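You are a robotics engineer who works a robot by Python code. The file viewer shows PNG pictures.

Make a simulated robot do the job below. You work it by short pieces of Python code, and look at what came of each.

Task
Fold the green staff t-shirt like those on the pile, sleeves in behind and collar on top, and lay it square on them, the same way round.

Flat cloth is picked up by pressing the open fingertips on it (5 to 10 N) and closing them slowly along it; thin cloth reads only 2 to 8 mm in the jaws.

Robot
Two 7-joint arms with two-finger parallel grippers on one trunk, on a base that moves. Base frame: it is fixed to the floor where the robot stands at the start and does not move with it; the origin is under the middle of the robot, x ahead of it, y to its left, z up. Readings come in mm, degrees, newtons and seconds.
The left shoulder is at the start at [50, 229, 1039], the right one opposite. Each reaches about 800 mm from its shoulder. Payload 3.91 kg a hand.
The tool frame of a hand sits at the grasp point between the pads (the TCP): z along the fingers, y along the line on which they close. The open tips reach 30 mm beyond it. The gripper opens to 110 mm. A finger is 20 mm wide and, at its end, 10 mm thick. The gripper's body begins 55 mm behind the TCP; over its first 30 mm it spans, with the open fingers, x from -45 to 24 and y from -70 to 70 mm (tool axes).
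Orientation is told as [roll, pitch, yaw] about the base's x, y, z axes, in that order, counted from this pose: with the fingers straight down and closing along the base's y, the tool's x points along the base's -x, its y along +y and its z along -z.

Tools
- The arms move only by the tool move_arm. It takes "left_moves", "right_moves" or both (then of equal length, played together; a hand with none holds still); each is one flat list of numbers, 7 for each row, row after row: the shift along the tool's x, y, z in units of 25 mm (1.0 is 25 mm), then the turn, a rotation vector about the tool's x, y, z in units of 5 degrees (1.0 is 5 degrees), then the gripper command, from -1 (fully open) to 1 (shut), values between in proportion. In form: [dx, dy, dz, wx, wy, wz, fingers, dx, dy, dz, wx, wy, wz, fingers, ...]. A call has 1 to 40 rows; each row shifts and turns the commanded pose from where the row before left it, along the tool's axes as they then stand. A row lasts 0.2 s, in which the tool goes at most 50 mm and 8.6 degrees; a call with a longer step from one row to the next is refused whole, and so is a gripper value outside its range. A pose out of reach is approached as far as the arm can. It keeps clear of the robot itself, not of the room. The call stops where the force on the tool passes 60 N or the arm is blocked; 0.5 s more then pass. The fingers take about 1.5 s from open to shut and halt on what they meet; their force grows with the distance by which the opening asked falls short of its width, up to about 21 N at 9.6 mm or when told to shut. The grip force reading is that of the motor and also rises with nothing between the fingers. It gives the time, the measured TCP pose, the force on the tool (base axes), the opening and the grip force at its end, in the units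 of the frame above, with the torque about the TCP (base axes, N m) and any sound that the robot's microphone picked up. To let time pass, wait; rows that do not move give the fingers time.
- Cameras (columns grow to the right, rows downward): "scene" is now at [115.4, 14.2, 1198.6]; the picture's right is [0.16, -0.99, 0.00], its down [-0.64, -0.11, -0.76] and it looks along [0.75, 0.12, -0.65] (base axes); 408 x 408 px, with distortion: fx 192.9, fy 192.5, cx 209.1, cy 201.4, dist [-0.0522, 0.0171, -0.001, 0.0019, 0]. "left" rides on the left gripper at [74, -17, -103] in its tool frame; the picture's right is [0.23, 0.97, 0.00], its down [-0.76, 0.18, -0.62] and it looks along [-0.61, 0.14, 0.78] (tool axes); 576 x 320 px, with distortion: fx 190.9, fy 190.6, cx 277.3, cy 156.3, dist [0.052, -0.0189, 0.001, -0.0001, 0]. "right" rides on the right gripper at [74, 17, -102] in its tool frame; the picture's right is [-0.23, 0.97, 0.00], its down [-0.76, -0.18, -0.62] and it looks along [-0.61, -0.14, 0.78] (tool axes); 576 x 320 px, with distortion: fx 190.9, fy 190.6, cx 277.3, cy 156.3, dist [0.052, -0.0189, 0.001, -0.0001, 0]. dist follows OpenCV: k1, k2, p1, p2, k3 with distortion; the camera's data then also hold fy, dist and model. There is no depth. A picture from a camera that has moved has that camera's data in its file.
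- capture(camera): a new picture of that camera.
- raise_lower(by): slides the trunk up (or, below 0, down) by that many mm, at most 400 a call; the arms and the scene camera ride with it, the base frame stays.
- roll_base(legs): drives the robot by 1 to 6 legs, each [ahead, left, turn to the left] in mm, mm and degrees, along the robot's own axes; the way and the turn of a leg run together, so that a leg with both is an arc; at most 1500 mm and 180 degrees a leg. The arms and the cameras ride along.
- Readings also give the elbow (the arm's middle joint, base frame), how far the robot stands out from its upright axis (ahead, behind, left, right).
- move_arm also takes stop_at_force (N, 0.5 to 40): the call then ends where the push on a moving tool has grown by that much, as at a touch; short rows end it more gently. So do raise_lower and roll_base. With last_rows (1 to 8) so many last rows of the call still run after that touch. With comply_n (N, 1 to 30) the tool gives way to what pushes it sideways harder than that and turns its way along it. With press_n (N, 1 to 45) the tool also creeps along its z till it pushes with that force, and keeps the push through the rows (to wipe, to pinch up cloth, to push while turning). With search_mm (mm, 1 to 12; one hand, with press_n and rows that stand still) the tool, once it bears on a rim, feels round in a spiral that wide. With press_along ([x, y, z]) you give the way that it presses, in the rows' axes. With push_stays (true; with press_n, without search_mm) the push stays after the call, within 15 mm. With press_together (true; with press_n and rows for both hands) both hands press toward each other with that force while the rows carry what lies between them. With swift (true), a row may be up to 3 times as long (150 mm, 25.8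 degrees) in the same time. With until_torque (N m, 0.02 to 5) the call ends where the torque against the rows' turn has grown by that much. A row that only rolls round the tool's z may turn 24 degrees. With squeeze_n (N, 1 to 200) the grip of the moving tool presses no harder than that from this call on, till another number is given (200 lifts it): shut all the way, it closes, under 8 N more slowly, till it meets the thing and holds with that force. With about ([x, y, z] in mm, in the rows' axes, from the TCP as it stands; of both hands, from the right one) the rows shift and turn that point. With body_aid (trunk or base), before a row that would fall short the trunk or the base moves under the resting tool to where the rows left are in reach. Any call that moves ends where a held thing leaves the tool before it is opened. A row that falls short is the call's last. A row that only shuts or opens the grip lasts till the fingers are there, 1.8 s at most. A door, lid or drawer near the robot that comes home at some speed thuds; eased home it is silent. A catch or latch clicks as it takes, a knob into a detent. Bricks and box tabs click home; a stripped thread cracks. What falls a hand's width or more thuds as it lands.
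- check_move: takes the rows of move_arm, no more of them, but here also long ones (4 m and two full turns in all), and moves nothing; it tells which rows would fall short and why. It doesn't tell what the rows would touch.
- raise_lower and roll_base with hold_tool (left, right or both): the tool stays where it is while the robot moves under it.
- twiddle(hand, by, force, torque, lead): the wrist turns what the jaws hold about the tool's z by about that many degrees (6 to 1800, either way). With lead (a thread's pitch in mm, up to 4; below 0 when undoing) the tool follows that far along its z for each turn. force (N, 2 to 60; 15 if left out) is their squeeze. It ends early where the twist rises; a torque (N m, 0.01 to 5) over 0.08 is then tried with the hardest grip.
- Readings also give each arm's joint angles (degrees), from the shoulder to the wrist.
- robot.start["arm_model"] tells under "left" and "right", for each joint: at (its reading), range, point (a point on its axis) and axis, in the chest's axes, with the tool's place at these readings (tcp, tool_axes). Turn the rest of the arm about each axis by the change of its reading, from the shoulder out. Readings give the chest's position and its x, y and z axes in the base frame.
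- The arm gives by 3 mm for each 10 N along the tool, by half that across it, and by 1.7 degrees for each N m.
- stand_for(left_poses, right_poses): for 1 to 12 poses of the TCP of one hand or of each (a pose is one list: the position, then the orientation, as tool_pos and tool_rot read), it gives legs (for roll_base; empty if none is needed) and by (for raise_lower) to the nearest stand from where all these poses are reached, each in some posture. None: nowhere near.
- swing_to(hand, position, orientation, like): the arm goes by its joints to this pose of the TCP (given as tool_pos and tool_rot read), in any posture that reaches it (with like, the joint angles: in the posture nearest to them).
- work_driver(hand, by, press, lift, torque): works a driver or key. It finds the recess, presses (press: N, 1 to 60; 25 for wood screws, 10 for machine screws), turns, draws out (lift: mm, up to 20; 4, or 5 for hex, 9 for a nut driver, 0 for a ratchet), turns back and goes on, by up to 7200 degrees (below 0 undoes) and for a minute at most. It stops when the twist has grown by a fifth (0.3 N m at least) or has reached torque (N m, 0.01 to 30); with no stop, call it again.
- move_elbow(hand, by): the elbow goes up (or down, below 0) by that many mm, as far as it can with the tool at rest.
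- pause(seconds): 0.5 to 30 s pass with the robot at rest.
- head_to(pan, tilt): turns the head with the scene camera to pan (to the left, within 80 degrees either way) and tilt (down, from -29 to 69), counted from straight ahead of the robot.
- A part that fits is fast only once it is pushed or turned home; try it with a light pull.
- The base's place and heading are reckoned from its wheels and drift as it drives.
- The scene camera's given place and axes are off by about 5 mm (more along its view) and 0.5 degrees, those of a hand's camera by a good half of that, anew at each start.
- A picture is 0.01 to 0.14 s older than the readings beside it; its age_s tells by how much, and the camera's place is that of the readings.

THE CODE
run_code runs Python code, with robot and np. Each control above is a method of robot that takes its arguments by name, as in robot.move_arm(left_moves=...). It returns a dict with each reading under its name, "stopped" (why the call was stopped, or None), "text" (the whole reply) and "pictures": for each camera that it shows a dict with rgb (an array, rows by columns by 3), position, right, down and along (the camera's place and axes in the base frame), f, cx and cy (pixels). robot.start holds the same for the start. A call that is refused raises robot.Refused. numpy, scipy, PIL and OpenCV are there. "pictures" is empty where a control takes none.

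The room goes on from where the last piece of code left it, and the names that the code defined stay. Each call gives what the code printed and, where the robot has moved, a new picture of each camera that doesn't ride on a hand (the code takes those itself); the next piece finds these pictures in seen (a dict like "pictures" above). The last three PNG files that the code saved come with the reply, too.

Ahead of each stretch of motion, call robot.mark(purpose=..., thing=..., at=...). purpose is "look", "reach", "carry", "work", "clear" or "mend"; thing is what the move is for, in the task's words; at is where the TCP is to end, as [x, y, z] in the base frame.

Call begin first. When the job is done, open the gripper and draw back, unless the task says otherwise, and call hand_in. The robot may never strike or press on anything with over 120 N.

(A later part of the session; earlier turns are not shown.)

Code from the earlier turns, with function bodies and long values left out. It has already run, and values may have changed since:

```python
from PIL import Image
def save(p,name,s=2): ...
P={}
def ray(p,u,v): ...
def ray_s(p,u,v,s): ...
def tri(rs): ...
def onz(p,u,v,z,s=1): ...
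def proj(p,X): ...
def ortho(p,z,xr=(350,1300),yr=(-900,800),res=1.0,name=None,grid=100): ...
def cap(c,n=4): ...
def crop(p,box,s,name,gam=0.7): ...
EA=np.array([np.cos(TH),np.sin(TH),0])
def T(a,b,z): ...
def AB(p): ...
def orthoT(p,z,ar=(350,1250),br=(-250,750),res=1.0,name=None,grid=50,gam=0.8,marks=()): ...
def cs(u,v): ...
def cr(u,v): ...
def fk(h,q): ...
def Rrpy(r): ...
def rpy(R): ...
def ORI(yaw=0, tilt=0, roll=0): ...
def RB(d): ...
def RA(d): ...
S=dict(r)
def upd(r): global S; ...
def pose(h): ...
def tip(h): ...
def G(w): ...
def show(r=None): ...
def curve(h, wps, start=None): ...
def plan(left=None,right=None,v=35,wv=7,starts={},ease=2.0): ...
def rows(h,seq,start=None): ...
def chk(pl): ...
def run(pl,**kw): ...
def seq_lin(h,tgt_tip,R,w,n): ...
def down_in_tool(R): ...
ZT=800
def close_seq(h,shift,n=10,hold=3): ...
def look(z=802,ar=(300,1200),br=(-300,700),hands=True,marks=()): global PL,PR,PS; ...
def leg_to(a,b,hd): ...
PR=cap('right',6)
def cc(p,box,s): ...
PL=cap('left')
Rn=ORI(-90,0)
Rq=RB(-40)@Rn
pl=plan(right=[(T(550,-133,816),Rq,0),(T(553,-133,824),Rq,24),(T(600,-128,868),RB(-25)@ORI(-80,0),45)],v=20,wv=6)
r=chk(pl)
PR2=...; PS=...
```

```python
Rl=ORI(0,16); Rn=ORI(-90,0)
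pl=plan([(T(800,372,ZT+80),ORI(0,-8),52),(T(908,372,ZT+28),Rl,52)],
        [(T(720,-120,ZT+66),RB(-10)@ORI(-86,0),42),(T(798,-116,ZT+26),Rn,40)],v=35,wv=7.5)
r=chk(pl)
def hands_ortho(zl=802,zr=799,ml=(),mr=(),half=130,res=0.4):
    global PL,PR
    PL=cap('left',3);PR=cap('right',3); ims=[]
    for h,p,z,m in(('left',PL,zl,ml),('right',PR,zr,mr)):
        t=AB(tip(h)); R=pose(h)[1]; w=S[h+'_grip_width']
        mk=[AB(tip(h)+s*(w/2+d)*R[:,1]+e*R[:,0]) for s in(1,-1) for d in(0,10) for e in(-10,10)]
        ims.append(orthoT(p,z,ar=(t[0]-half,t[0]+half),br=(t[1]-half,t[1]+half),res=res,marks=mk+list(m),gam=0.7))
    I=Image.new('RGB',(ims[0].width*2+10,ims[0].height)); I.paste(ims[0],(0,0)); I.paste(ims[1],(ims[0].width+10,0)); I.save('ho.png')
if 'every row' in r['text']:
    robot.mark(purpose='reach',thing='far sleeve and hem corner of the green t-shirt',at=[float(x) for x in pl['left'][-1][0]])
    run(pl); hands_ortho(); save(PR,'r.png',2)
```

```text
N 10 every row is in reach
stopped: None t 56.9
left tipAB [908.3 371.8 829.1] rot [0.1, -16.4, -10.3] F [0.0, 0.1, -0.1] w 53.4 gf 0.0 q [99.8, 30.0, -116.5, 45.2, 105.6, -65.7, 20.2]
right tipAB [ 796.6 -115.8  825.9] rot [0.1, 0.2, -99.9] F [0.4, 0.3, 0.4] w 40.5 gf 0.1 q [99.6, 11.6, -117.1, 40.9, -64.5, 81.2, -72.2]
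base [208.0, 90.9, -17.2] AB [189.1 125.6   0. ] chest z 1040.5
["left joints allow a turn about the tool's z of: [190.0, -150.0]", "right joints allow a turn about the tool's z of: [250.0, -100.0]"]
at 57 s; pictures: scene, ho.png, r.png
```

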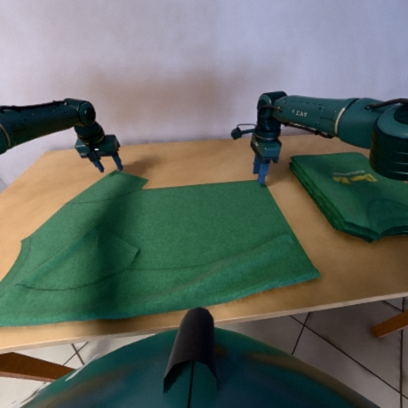

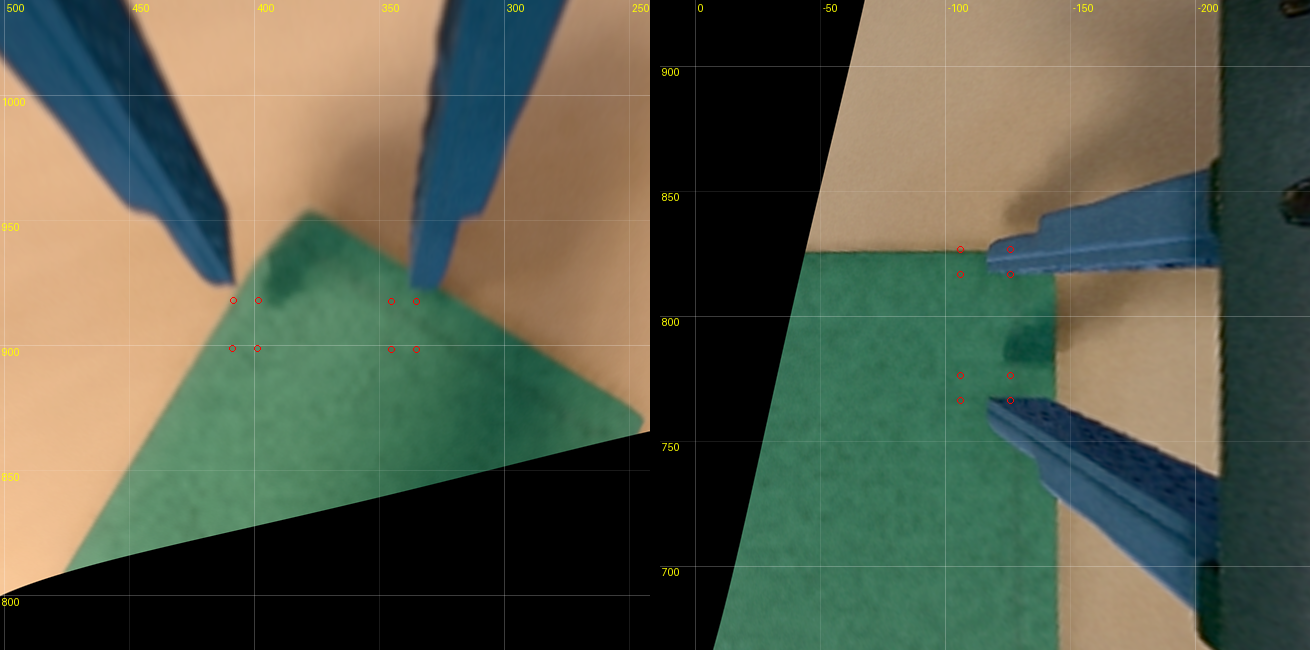

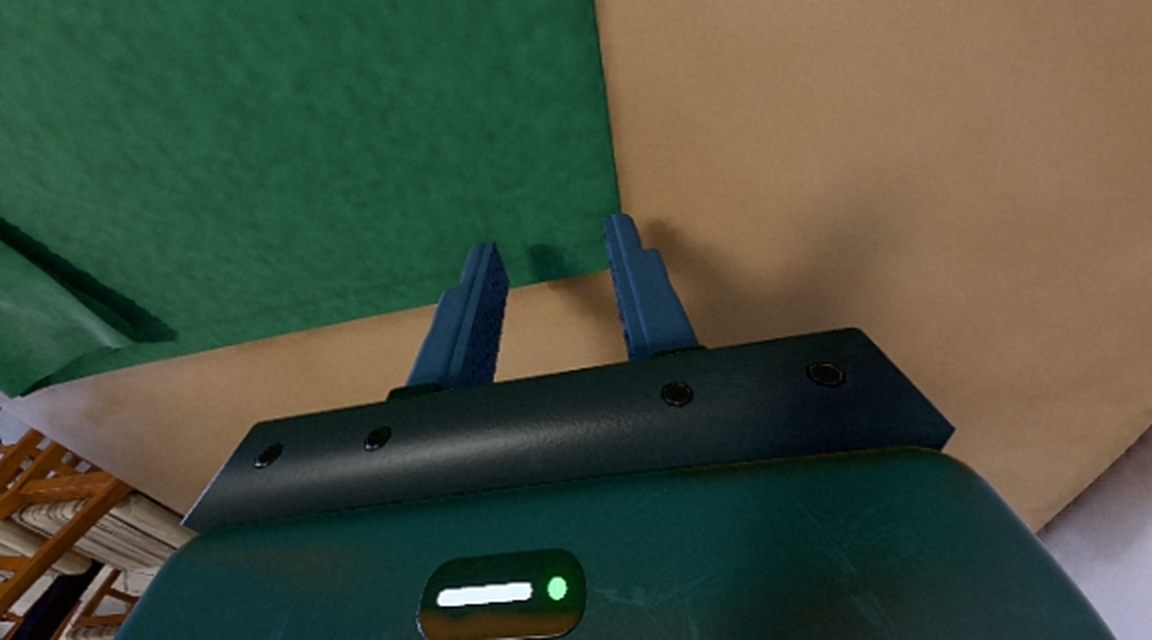

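```python
def pinch_seq(h,tgt,R,w,shift,nd=3,ns=8,nc=9,nh=3):
    s=seq_lin(h,tgt,R,w,nd); s+=[s[-1]]*ns; p=s[-1][0]
    s+=[(p+shift*k/nc,R,w*(1-k/nc)) for k in range(1,nc+1)]
    return s+[s[-1]]*nh
pl={'left':pinch_seq('left',T(904,368,818),Rl,53,0*EA),'right':pinch_seq('right',T(796,-124,813),Rn,40,-17*EA)}
robot.mark(purpose='work',thing='pinch far sleeve and hem corner of the green t-shirt',at=[float(x) for x in pl['left'][-1][0]-[0,0,14]])
run(pl,press_n=7)
def hands_pic(name='h.png',box=(130,20,450,200),s=3):
    global PL,PR
    PL=cap('left',2);PR=cap('right',2); x0,y0,x1,y1=box
    I=np.vstack([PL['rgb'][y0:y1,x0:x1],PR['rgb'][y0:y1,x0:x1]]); I=Image.fromarray((255*(I/255.)**0.7).astype(np.uint8)); I.resize((I.width*s,I.height*s),Image.BICUBIC).save(name)
hands_pic()
```

```text
stopped: None t 61.6
left tipAB [909.8 367.1 801.5] rot [0.2, -16.2, -9.8] F [-0.9, 0.0, 6.9] w 4.2 gf 19.2 q [96.2, 28.5, -115.4, 43.0, 104.5, -63.9, 20.6]
right tipAB [ 780.4 -123.8  797.4] rot [0.1, 0.2, -100.1] F [1.9, 0.2, 7.5] w 7.2 gf 3.2 q [98.7, 16.1, -117.8, 49.4, -66.4, 76.8, -68.6]
base [208.0, 90.9, -17.2] AB [189.1 125.6   0. ] chest z 1040.3
["left joints allow a turn about the tool's z of: [190.0, -150.0]", "right joints allow a turn about the tool's z of: [240.0, -100.0]"]
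at 62 s; pictures: scene, h.png
```

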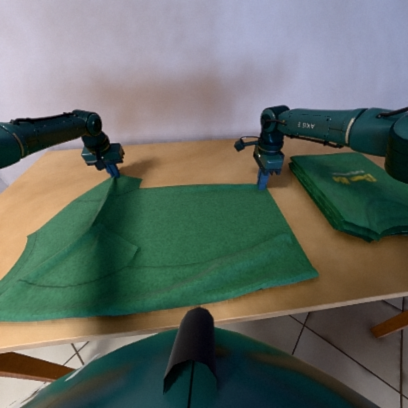

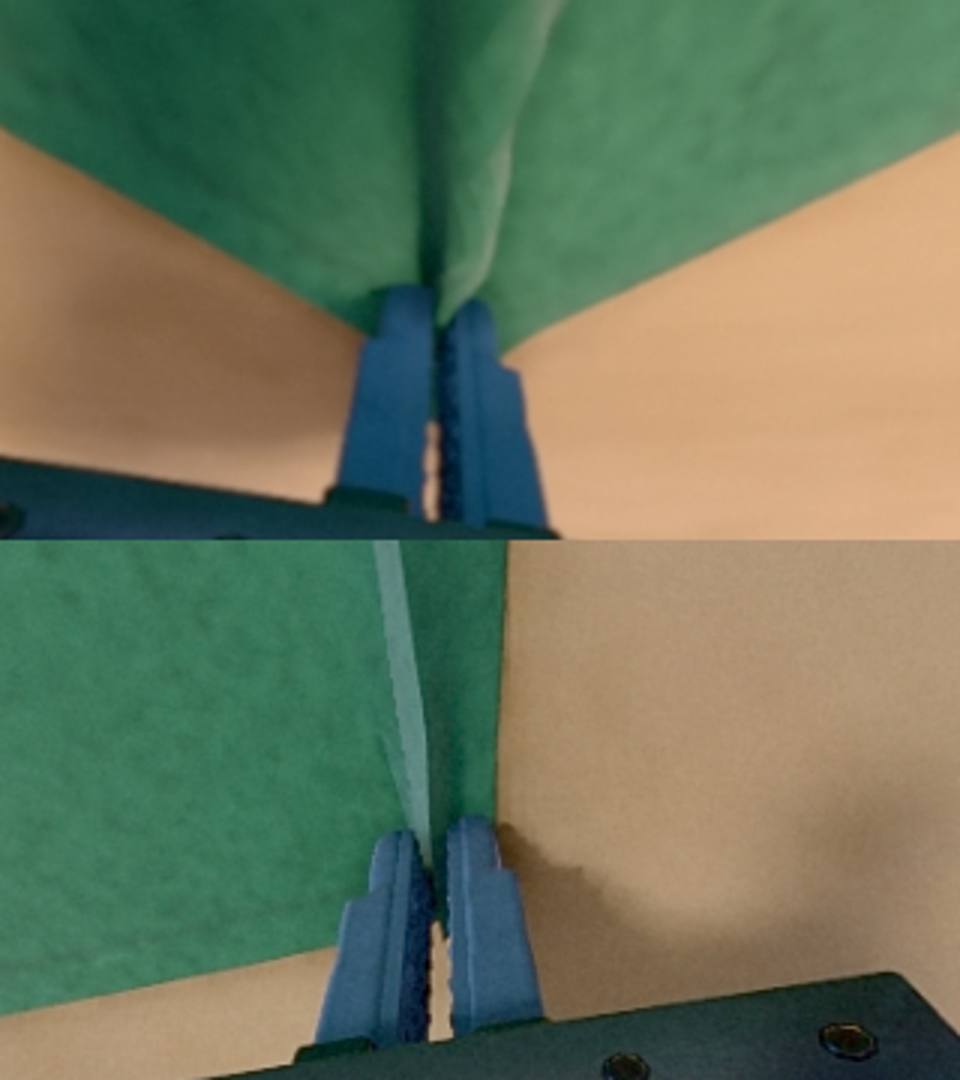

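```python
PS=cap('scene',6); P['pile3']=PS
orthoT(PS,803,ar=(350,1000),br=(-300,620),res=0.8,name='o.png')
A=orthoT(P['pile2'],850,ar=(470,950),br=(-600,-200),res=0.6); B=orthoT(PS,850,ar=(470,950),br=(-600,-200),res=0.6)
I=Image.new('RGB',(A.width*2+10,A.height)); I.paste(A,(0,0)); I.paste(B,(A.width+10,0)); I.save('o2.png')
```

```text
at 62 s; pictures: o.png, o2.png
```

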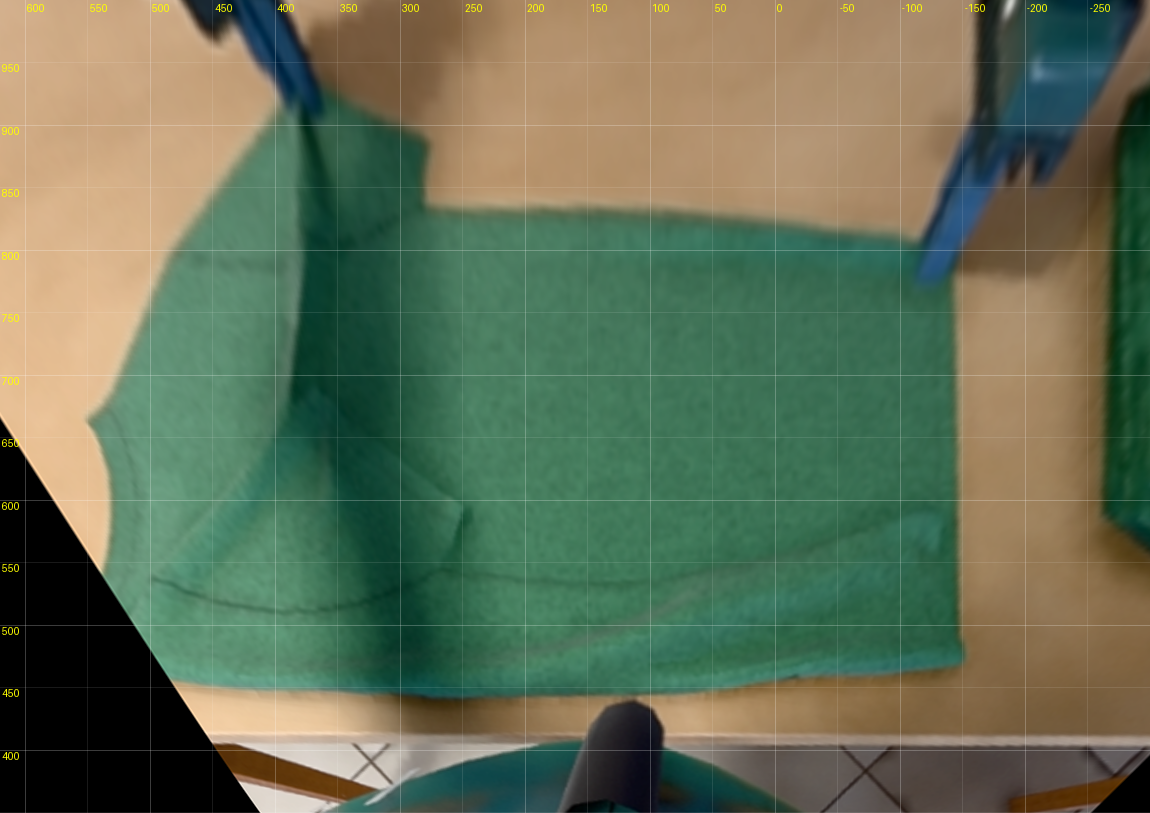

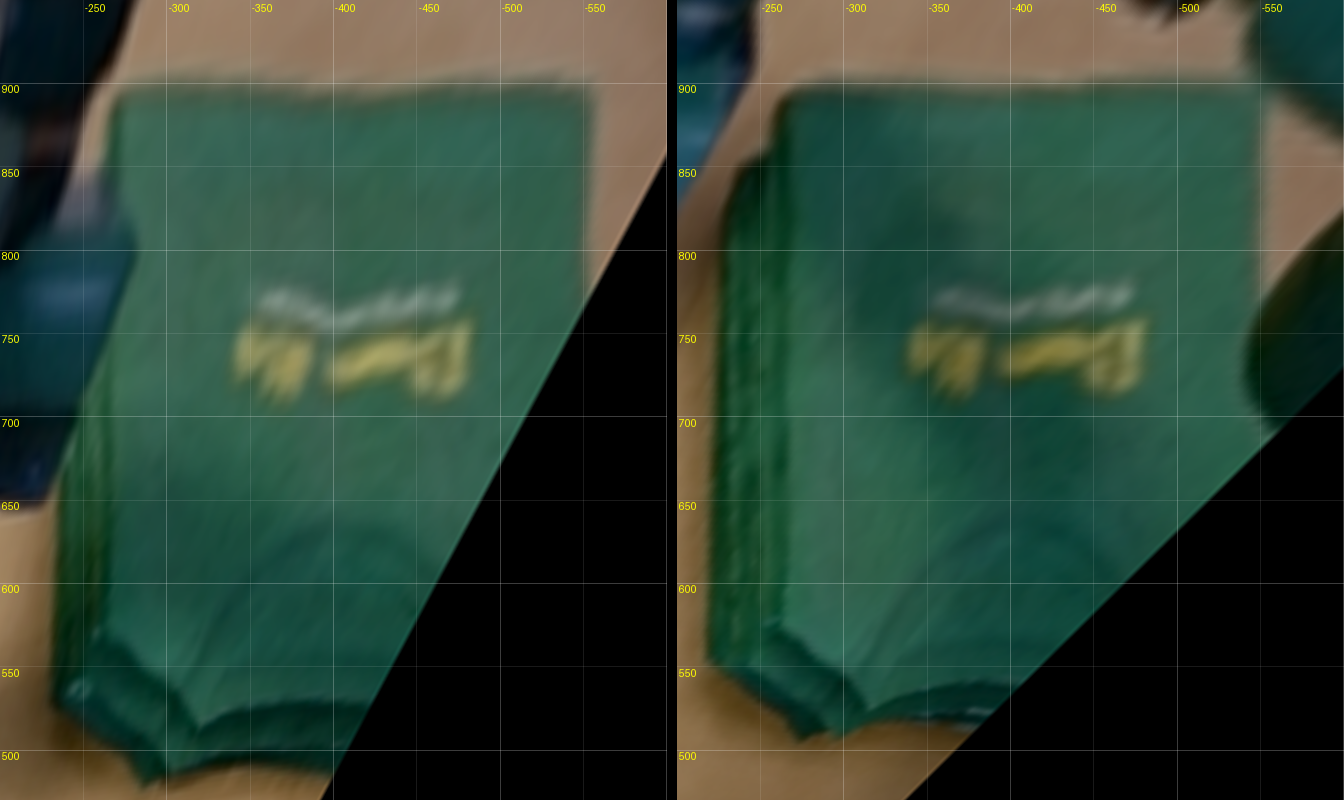

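```python
pl=plan([(T(872,367,ZT+92),ORI(0,20),0),(T(780,367,ZT+152),ORI(0,26),0),(T(705,367,ZT+156),ORI(0,32),0)],
        [(T(768,-124,ZT+28),RB(5)@Rn,0),(T(742,-124,ZT+44),RB(12)@Rn,0),(T(720,-124,ZT+46),RB(19)@Rn,0)],v=24)
r=chk(pl)
if 'every row' in r['text']:
    robot.mark(purpose='work',thing='fold the far side and sleeve of the green t-shirt in',at=[float(x) for x in pl['left'][-1][0]])
    run(pl)
    r=robot.raise_lower(by=130,hold_tool='both'); show(r)
    look(z=803,ar=(350,1000),br=(-300,650))
```

```text
N 15 every row is in reach
stopped: None t 65.1
left tipAB [706.  367.9 952. ] rot [-0.1, -31.6, -9.9] F [0.3, -0.2, -0.5] w 4.2 gf 19.0 q [133.4, 66.7, -120.2, 120.4, 82.0, -74.1, 60.3]
right tipAB [ 719.2 -124.1  841.3] rot [18.8, -0.2, -100.1] F [-0.2, 0.4, -0.1] w 4.5 gf 20.7 q [115.5, 35.9, -124.0, 96.1, -85.8, 58.0, -39.8]
base [208.1, 90.8, -17.2] AB [189.2 125.6   0. ] chest z 1039.8
["left joints allow a turn about the tool's z of: [230.0, -110.0]", "right joints allow a turn about the tool's z of: [210.0, -130.0]"]
stopped: None t 67.7
left tipAB [706.  367.9 951.5] rot [-0.3, -31.5, -9.8] F [0.4, -0.3, -0.3] w 4.2 gf 19.0 q [119.1, 66.8, -129.5, 123.4, 61.5, -60.2, 72.3]
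right tipAB [ 719.7 -123.6  840.9] rot [18.7, -0.2, -100.0] F [0.4, 0.4, 0.1] w 4.5 gf 20.8 q [101.7, 31.8, -129.6, 91.5, -98.2, 45.3, -32.1]
base [208.0, 90.9, -17.2] AB [189.1 125.6   0. ] chest z 1167.8
at 68 s; pictures: scene, o.png, h.png, s.png
```

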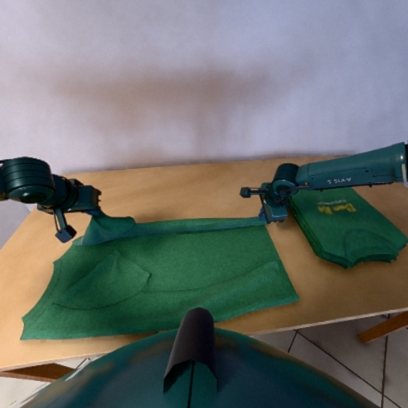

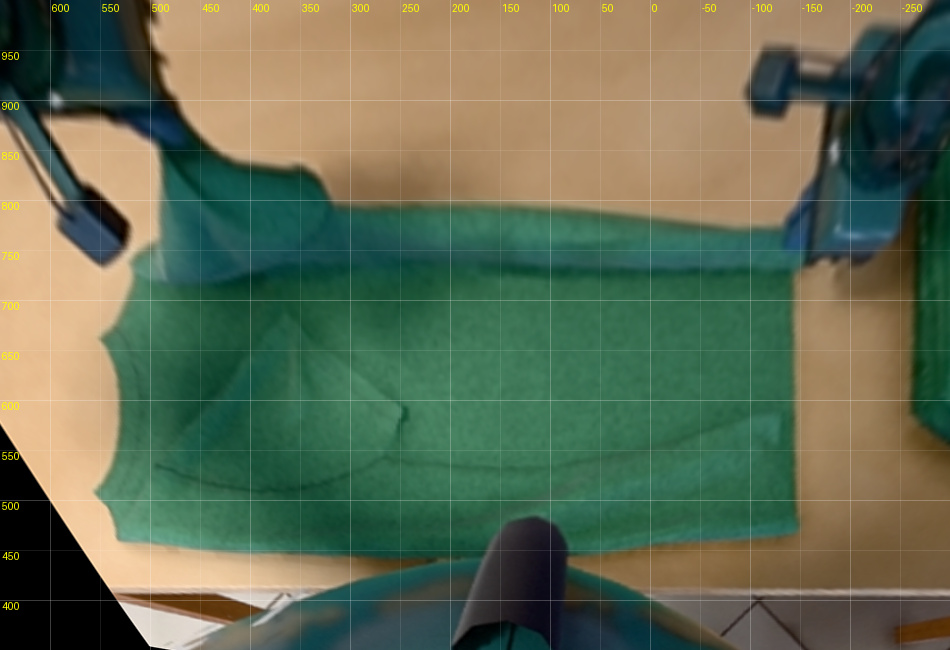

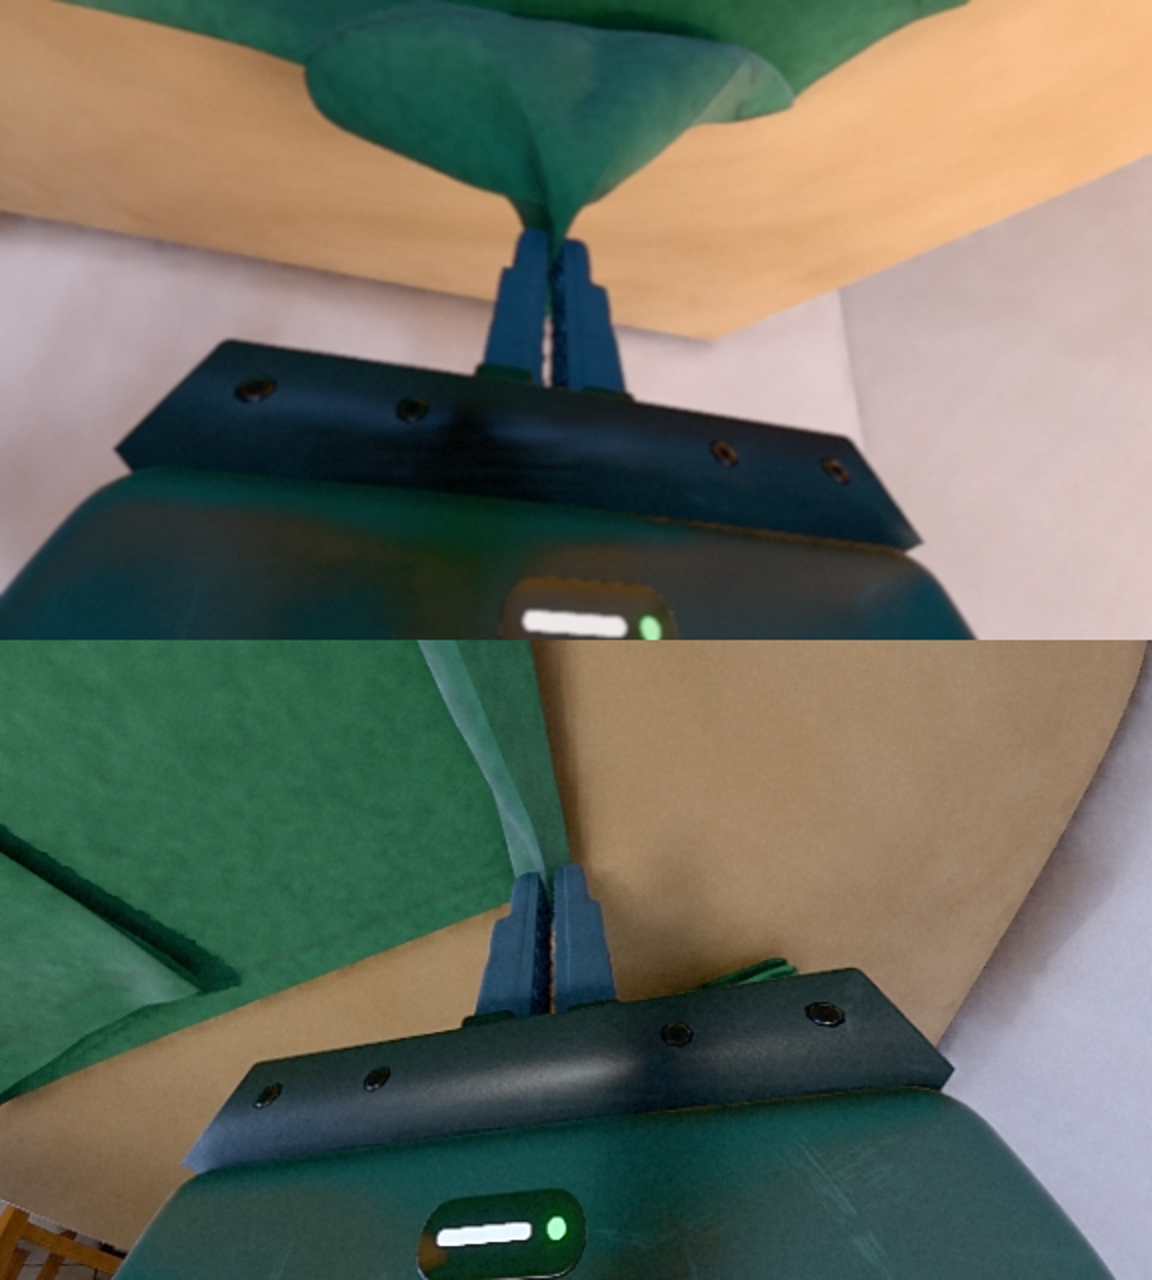

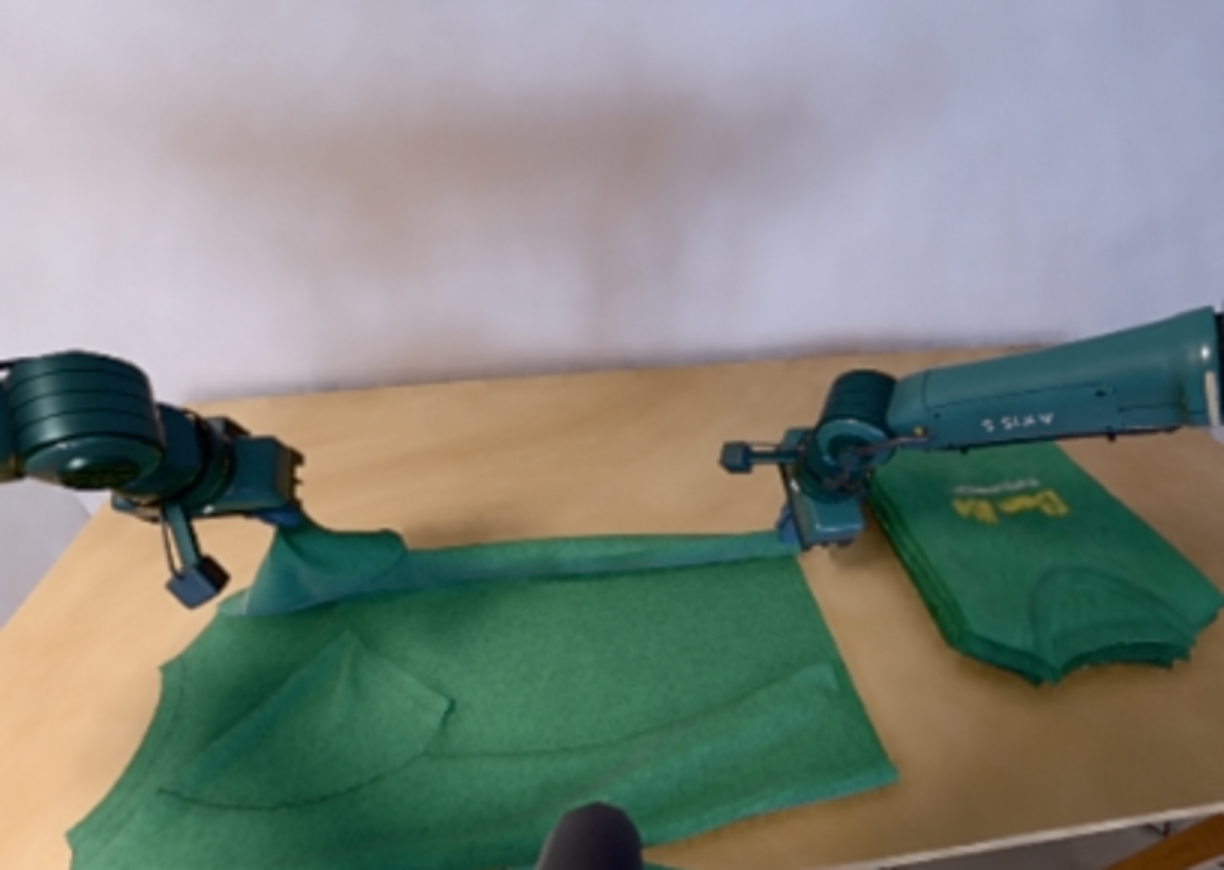

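```python
pl=plan([(T(615,368,ZT+112),ORI(0,45),0),(T(556,368,ZT+48),ORI(0,57),0)],
        [(T(697,-124,ZT+36),RB(29)@Rn,0),(T(680,-124,ZT+20),RB(38)@Rn,0)],v=24,wv=5)
r=chk(pl)
if 'every row' in r['text']:
    robot.mark(purpose='work',thing='fold the far side and sleeve of the green t-shirt in',at=[float(x) for x in pl['left'][-1][0]])
    run(pl); print(S['left_elbow'],S['right_elbow'])
    look(z=806,ar=(350,1000),br=(-300,650))
```

```text
N 11 left hand would fall short: row 6, 7, 8, 9, 10, 11 (row 6: joint 4 at its end (1 is at the shoulder); short by 19.0 mm and 3.0 degrees; another posture of the arm reaches the last pose; with body_aid the robot looks for a place from which the rows are in reach)
at 68 s; pictures: scene
```

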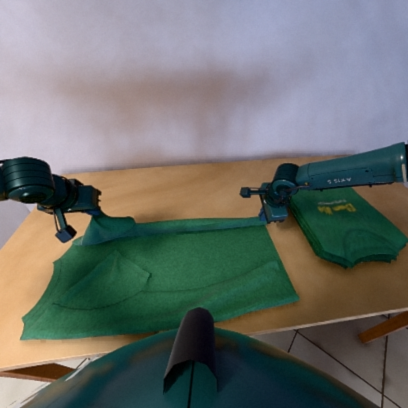

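```python
robot.mark(purpose='work',thing='fold the far side and sleeve of the green t-shirt in',at=[float(x) for x in pl['left'][-1][0]])
r=robot.raise_lower(by=65,hold_tool='both'); show(r)
pl=plan([(T(615,368,ZT+110),ORI(0,43),0),(T(556,368,ZT+48),ORI(0,57),0)],
        [(T(697,-124,ZT+36),RB(29)@Rn,0),(T(680,-124,ZT+20),RB(38)@Rn,0)],v=24,wv=5)
r=chk(pl)
if 'every row' in r['text']:
    run(pl); print(S['left_elbow'],S['right_elbow'])
    look(z=806,ar=(350,1000),br=(-300,650))
```

```text
stopped: None t 69.6
left tipAB [706.1 368.4 951.5] rot [-0.3, -31.4, -9.7] F [0.3, -0.3, -0.1] w 4.2 gf 19.2 q [109.0, 64.0, -132.0, 120.5, 49.8, -53.8, 80.4]
right tipAB [ 719.3 -124.   841.4] rot [18.7, -0.2, -99.9] F [0.2, 0.7, 0.3] w 4.5 gf 21.4 q [93.5, 28.5, -131.6, 85.4, -103.7, 39.4, -28.9]
base [208.0, 90.9, -17.2] AB [189.1 125.6   0. ] chest z 1234.4
N 11 every row is in reach
stopped: None t 72.4
left tipAB [555.9 367.7 848.2] rot [0.5, -57.3, -10.4] F [0.2, -0.7, -0.3] w 4.2 gf 19.1 q [50.2, 67.4, -123.6, 131.4, -36.1, -79.8, 120.9]
right tipAB [ 679.9 -124.5  820.1] rot [38.1, 0.1, -99.9] F [-0.2, 1.0, -0.1] w 4.2 gf 20.8 q [78.1, 41.7, -121.9, 102.7, -160.2, 46.6, 5.8]
base [208.0, 90.9, -17.2] AB [189.1 125.6   0. ] chest z 1235.2
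["left joints allow a turn about the tool's z of: [300.0, -60.0]", "right joints allow a turn about the tool's z of: [220.0, -200.0]"]
[499.1, 533.0, 1140.0] [355.9, -397.8, 1175.0]
at 73 s; pictures: scene, o.png, h.png, s.png
```

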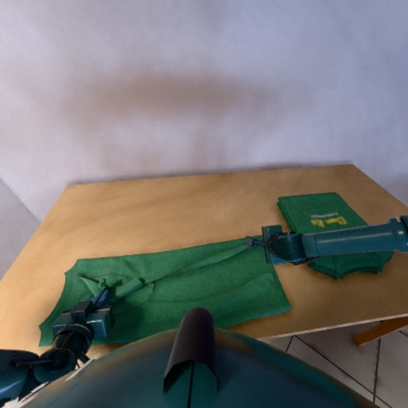

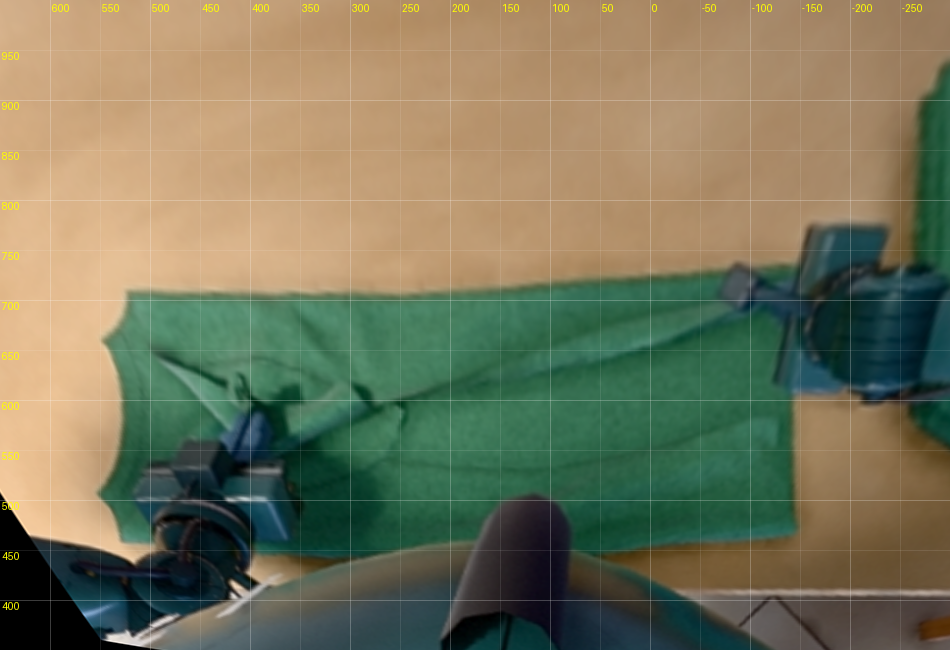

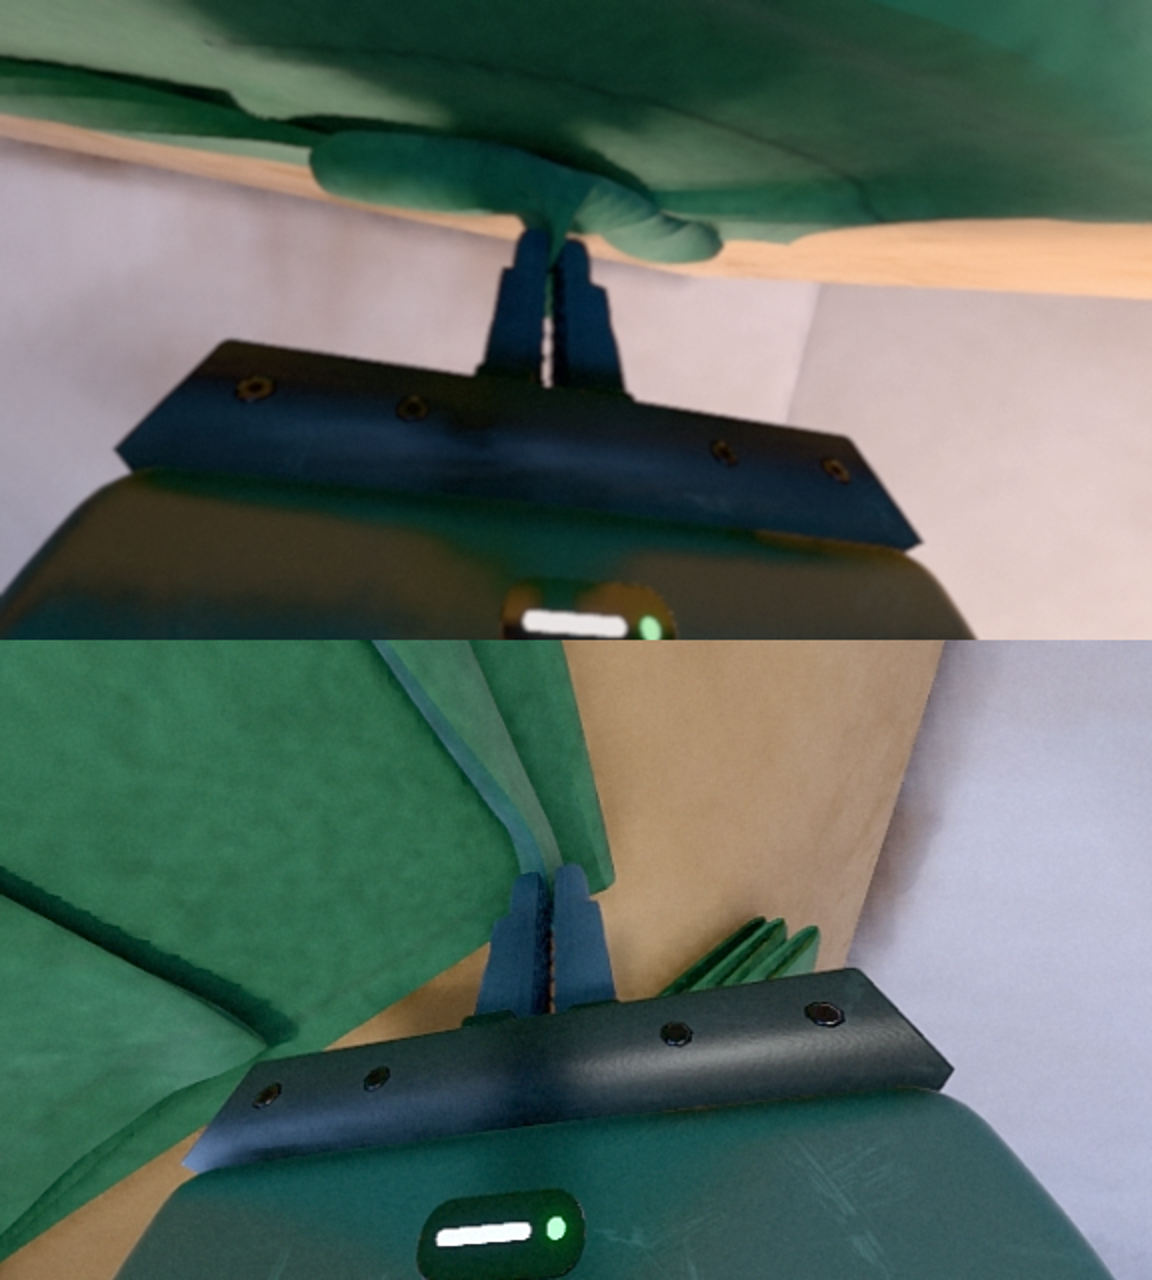

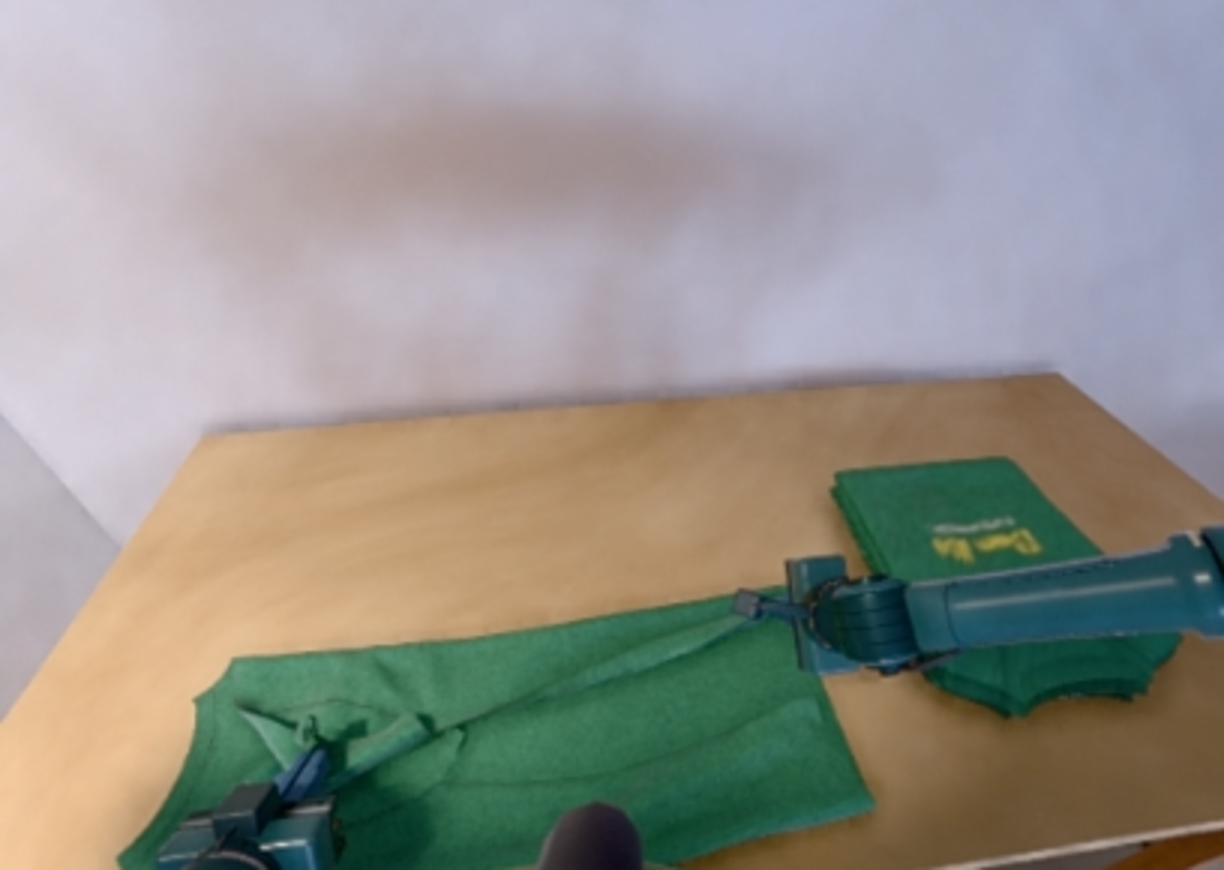

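```python
pl=plan([(T(625,368,ZT+98),ORI(0,55),0),(T(690,368,ZT+112),ORI(0,54),0)],v=24,wv=5)
r=chk(pl)
if 'every row' in r['text']:
    robot.mark(purpose='mend',thing='far fold of the green t-shirt, rolled too far in',at=[float(x) for x in pl['left'][-1][0]])
    run(pl)
    look(z=806,ar=(350,1000),br=(-300,650))
```

```text
N 9 every row is in reach
stopped: None t 75.3
left tipAB [691.3 368.4 911.6] rot [0.0, -54.2, -10.2] F [0.3, 0.2, -0.5] w 4.2 gf 18.7 q [70.7, 70.0, -112.1, 126.1, -3.8, -60.9, 103.7]
right tipAB [ 680.  -124.6  820.2] rot [38.0, 0.1, -99.9] F [0.1, 0.2, -0.1] w 4.2 gf 21.0 q [78.3, 41.8, -122.0, 102.9, -159.8, 46.7, 5.6]
base [208.0, 90.9, -17.2] AB [189.1 125.6   0. ] chest z 1233.6
["left joints allow a turn about the tool's z of: [290.0, -80.0]"]
at 76 s; pictures: scene, o.png, h.png, s.png
```

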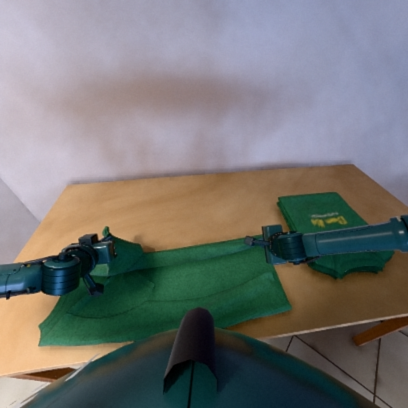

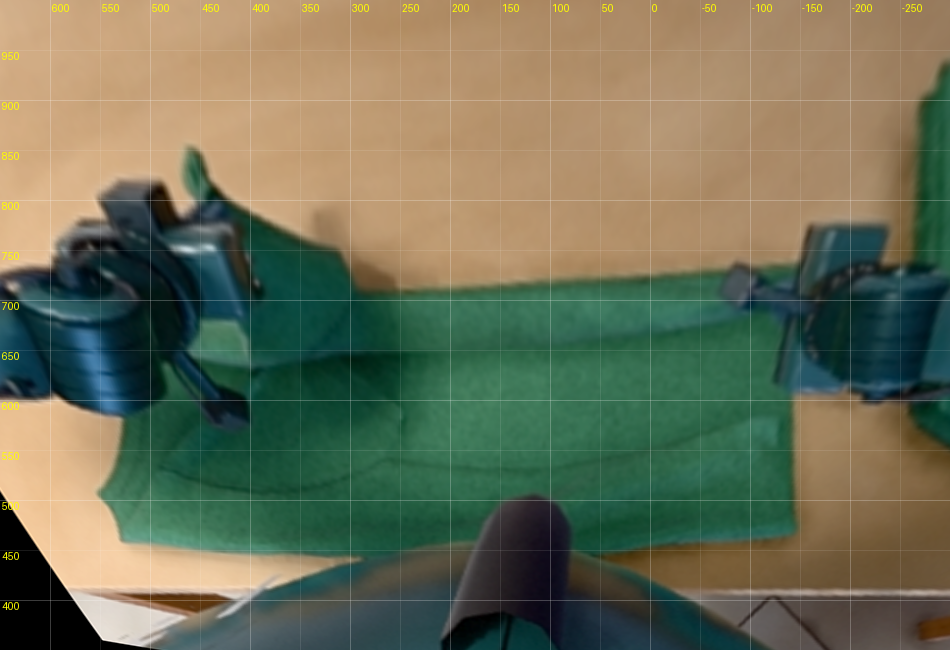

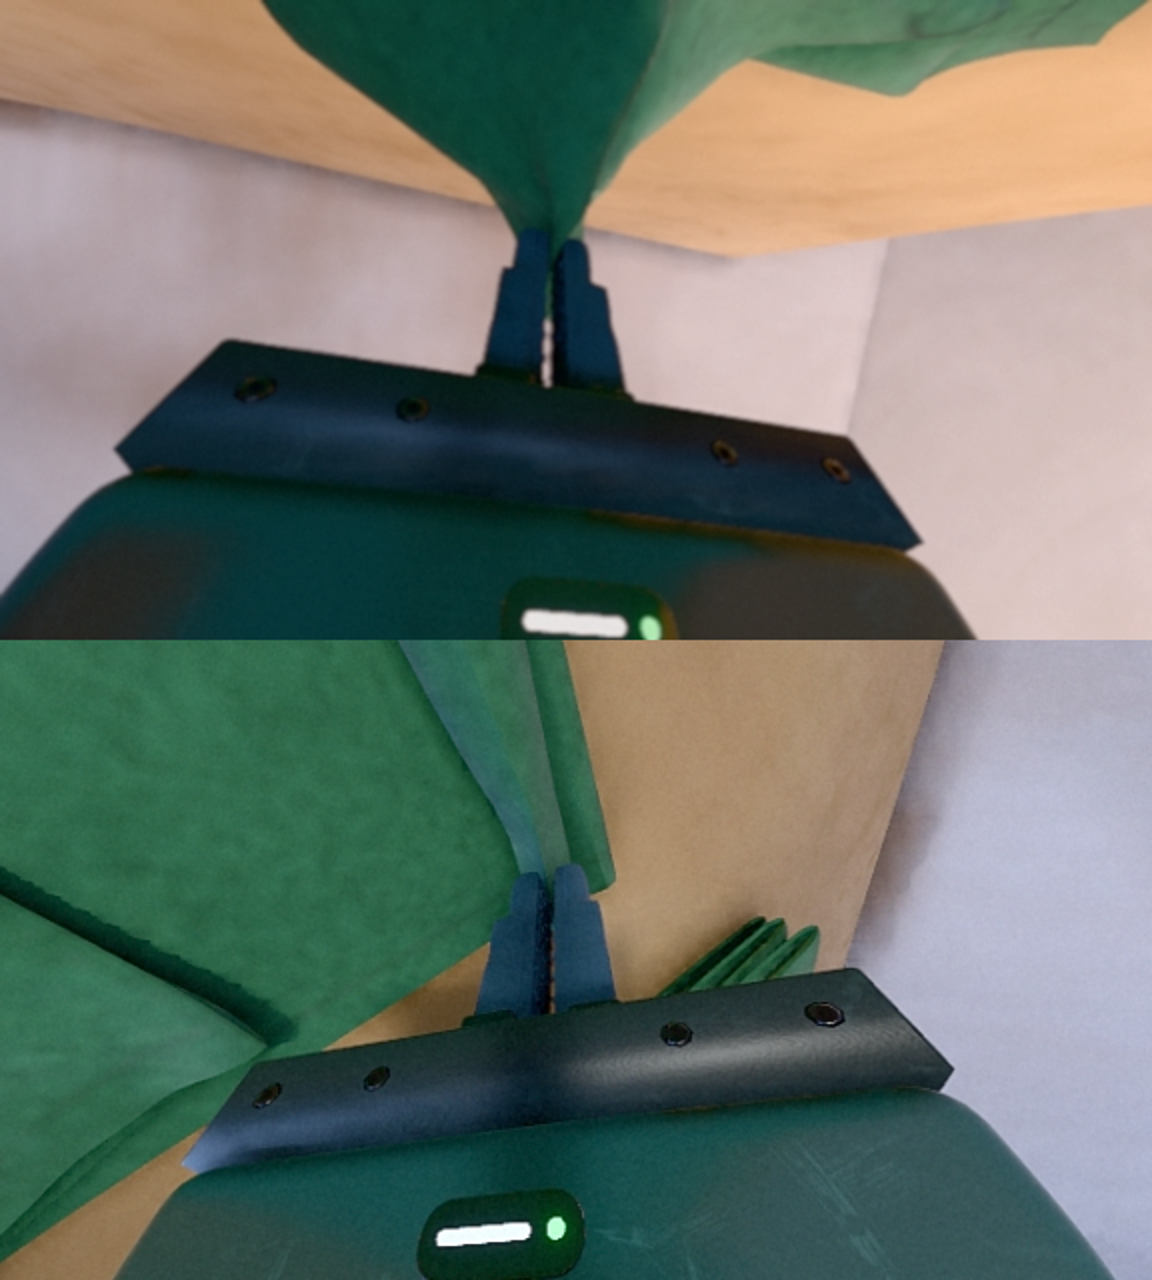

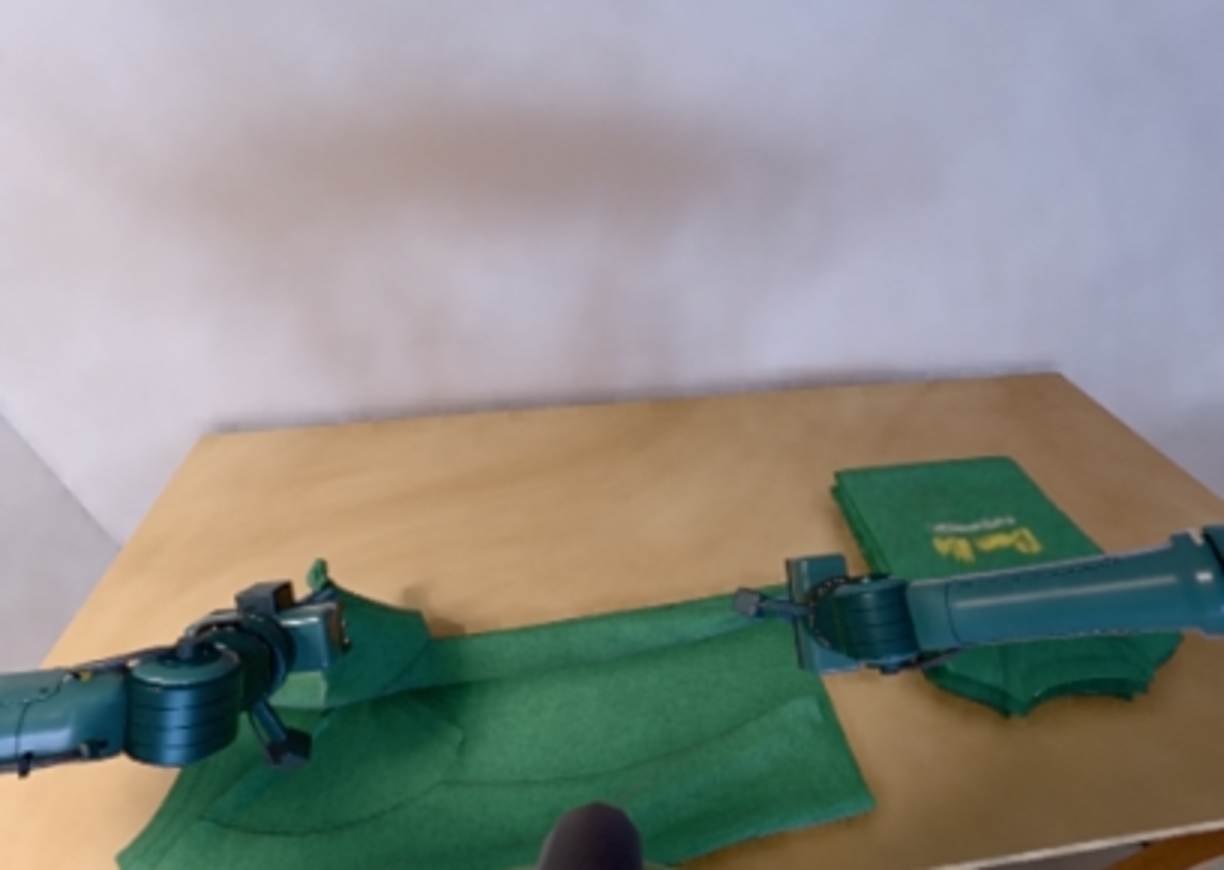

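```python
pl=plan([(T(735,368,ZT+150),ORI(0,52),0),(T(785,368,ZT+152),ORI(0,50),0),(T(715,368,ZT+142),ORI(0,52),0),(T(648,368,ZT+98),ORI(0,55),0),(T(601,368,ZT+46),ORI(0,56),0)],v=20,wv=5)
r=chk(pl)
if 'every row' in r['text']:
    robot.mark(purpose='mend',thing='far fold of the green t-shirt, rolled too far in',at=[float(x) for x in pl['left'][-1][0]])
    run(pl)
    look(z=806,ar=(350,1000),br=(-300,650))
```

```text
N 19 every row is in reach
stopped: None t 80.1
left tipAB [600.2 367.5 847. ] rot [-0.1, -55.5, -9.7] F [0.3, -0.3, 0.2] w 4.2 gf 19.4 q [56.0, 67.2, -120.3, 128.0, -27.0, -72.4, 118.7]
right tipAB [ 679.8 -124.2  820.2] rot [38.0, 0.1, -99.9] F [0.6, 1.1, 0.2] w 4.2 gf 21.1 q [78.2, 41.7, -122.0, 102.9, -159.9, 46.7, 5.7]
base [208.0, 90.9, -17.2] AB [189.1 125.6   0. ] chest z 1234.1
["left joints allow a turn about the tool's z of: [300.0, -60.0]"]
at 80 s; pictures: scene, o.png, h.png, s.png
```

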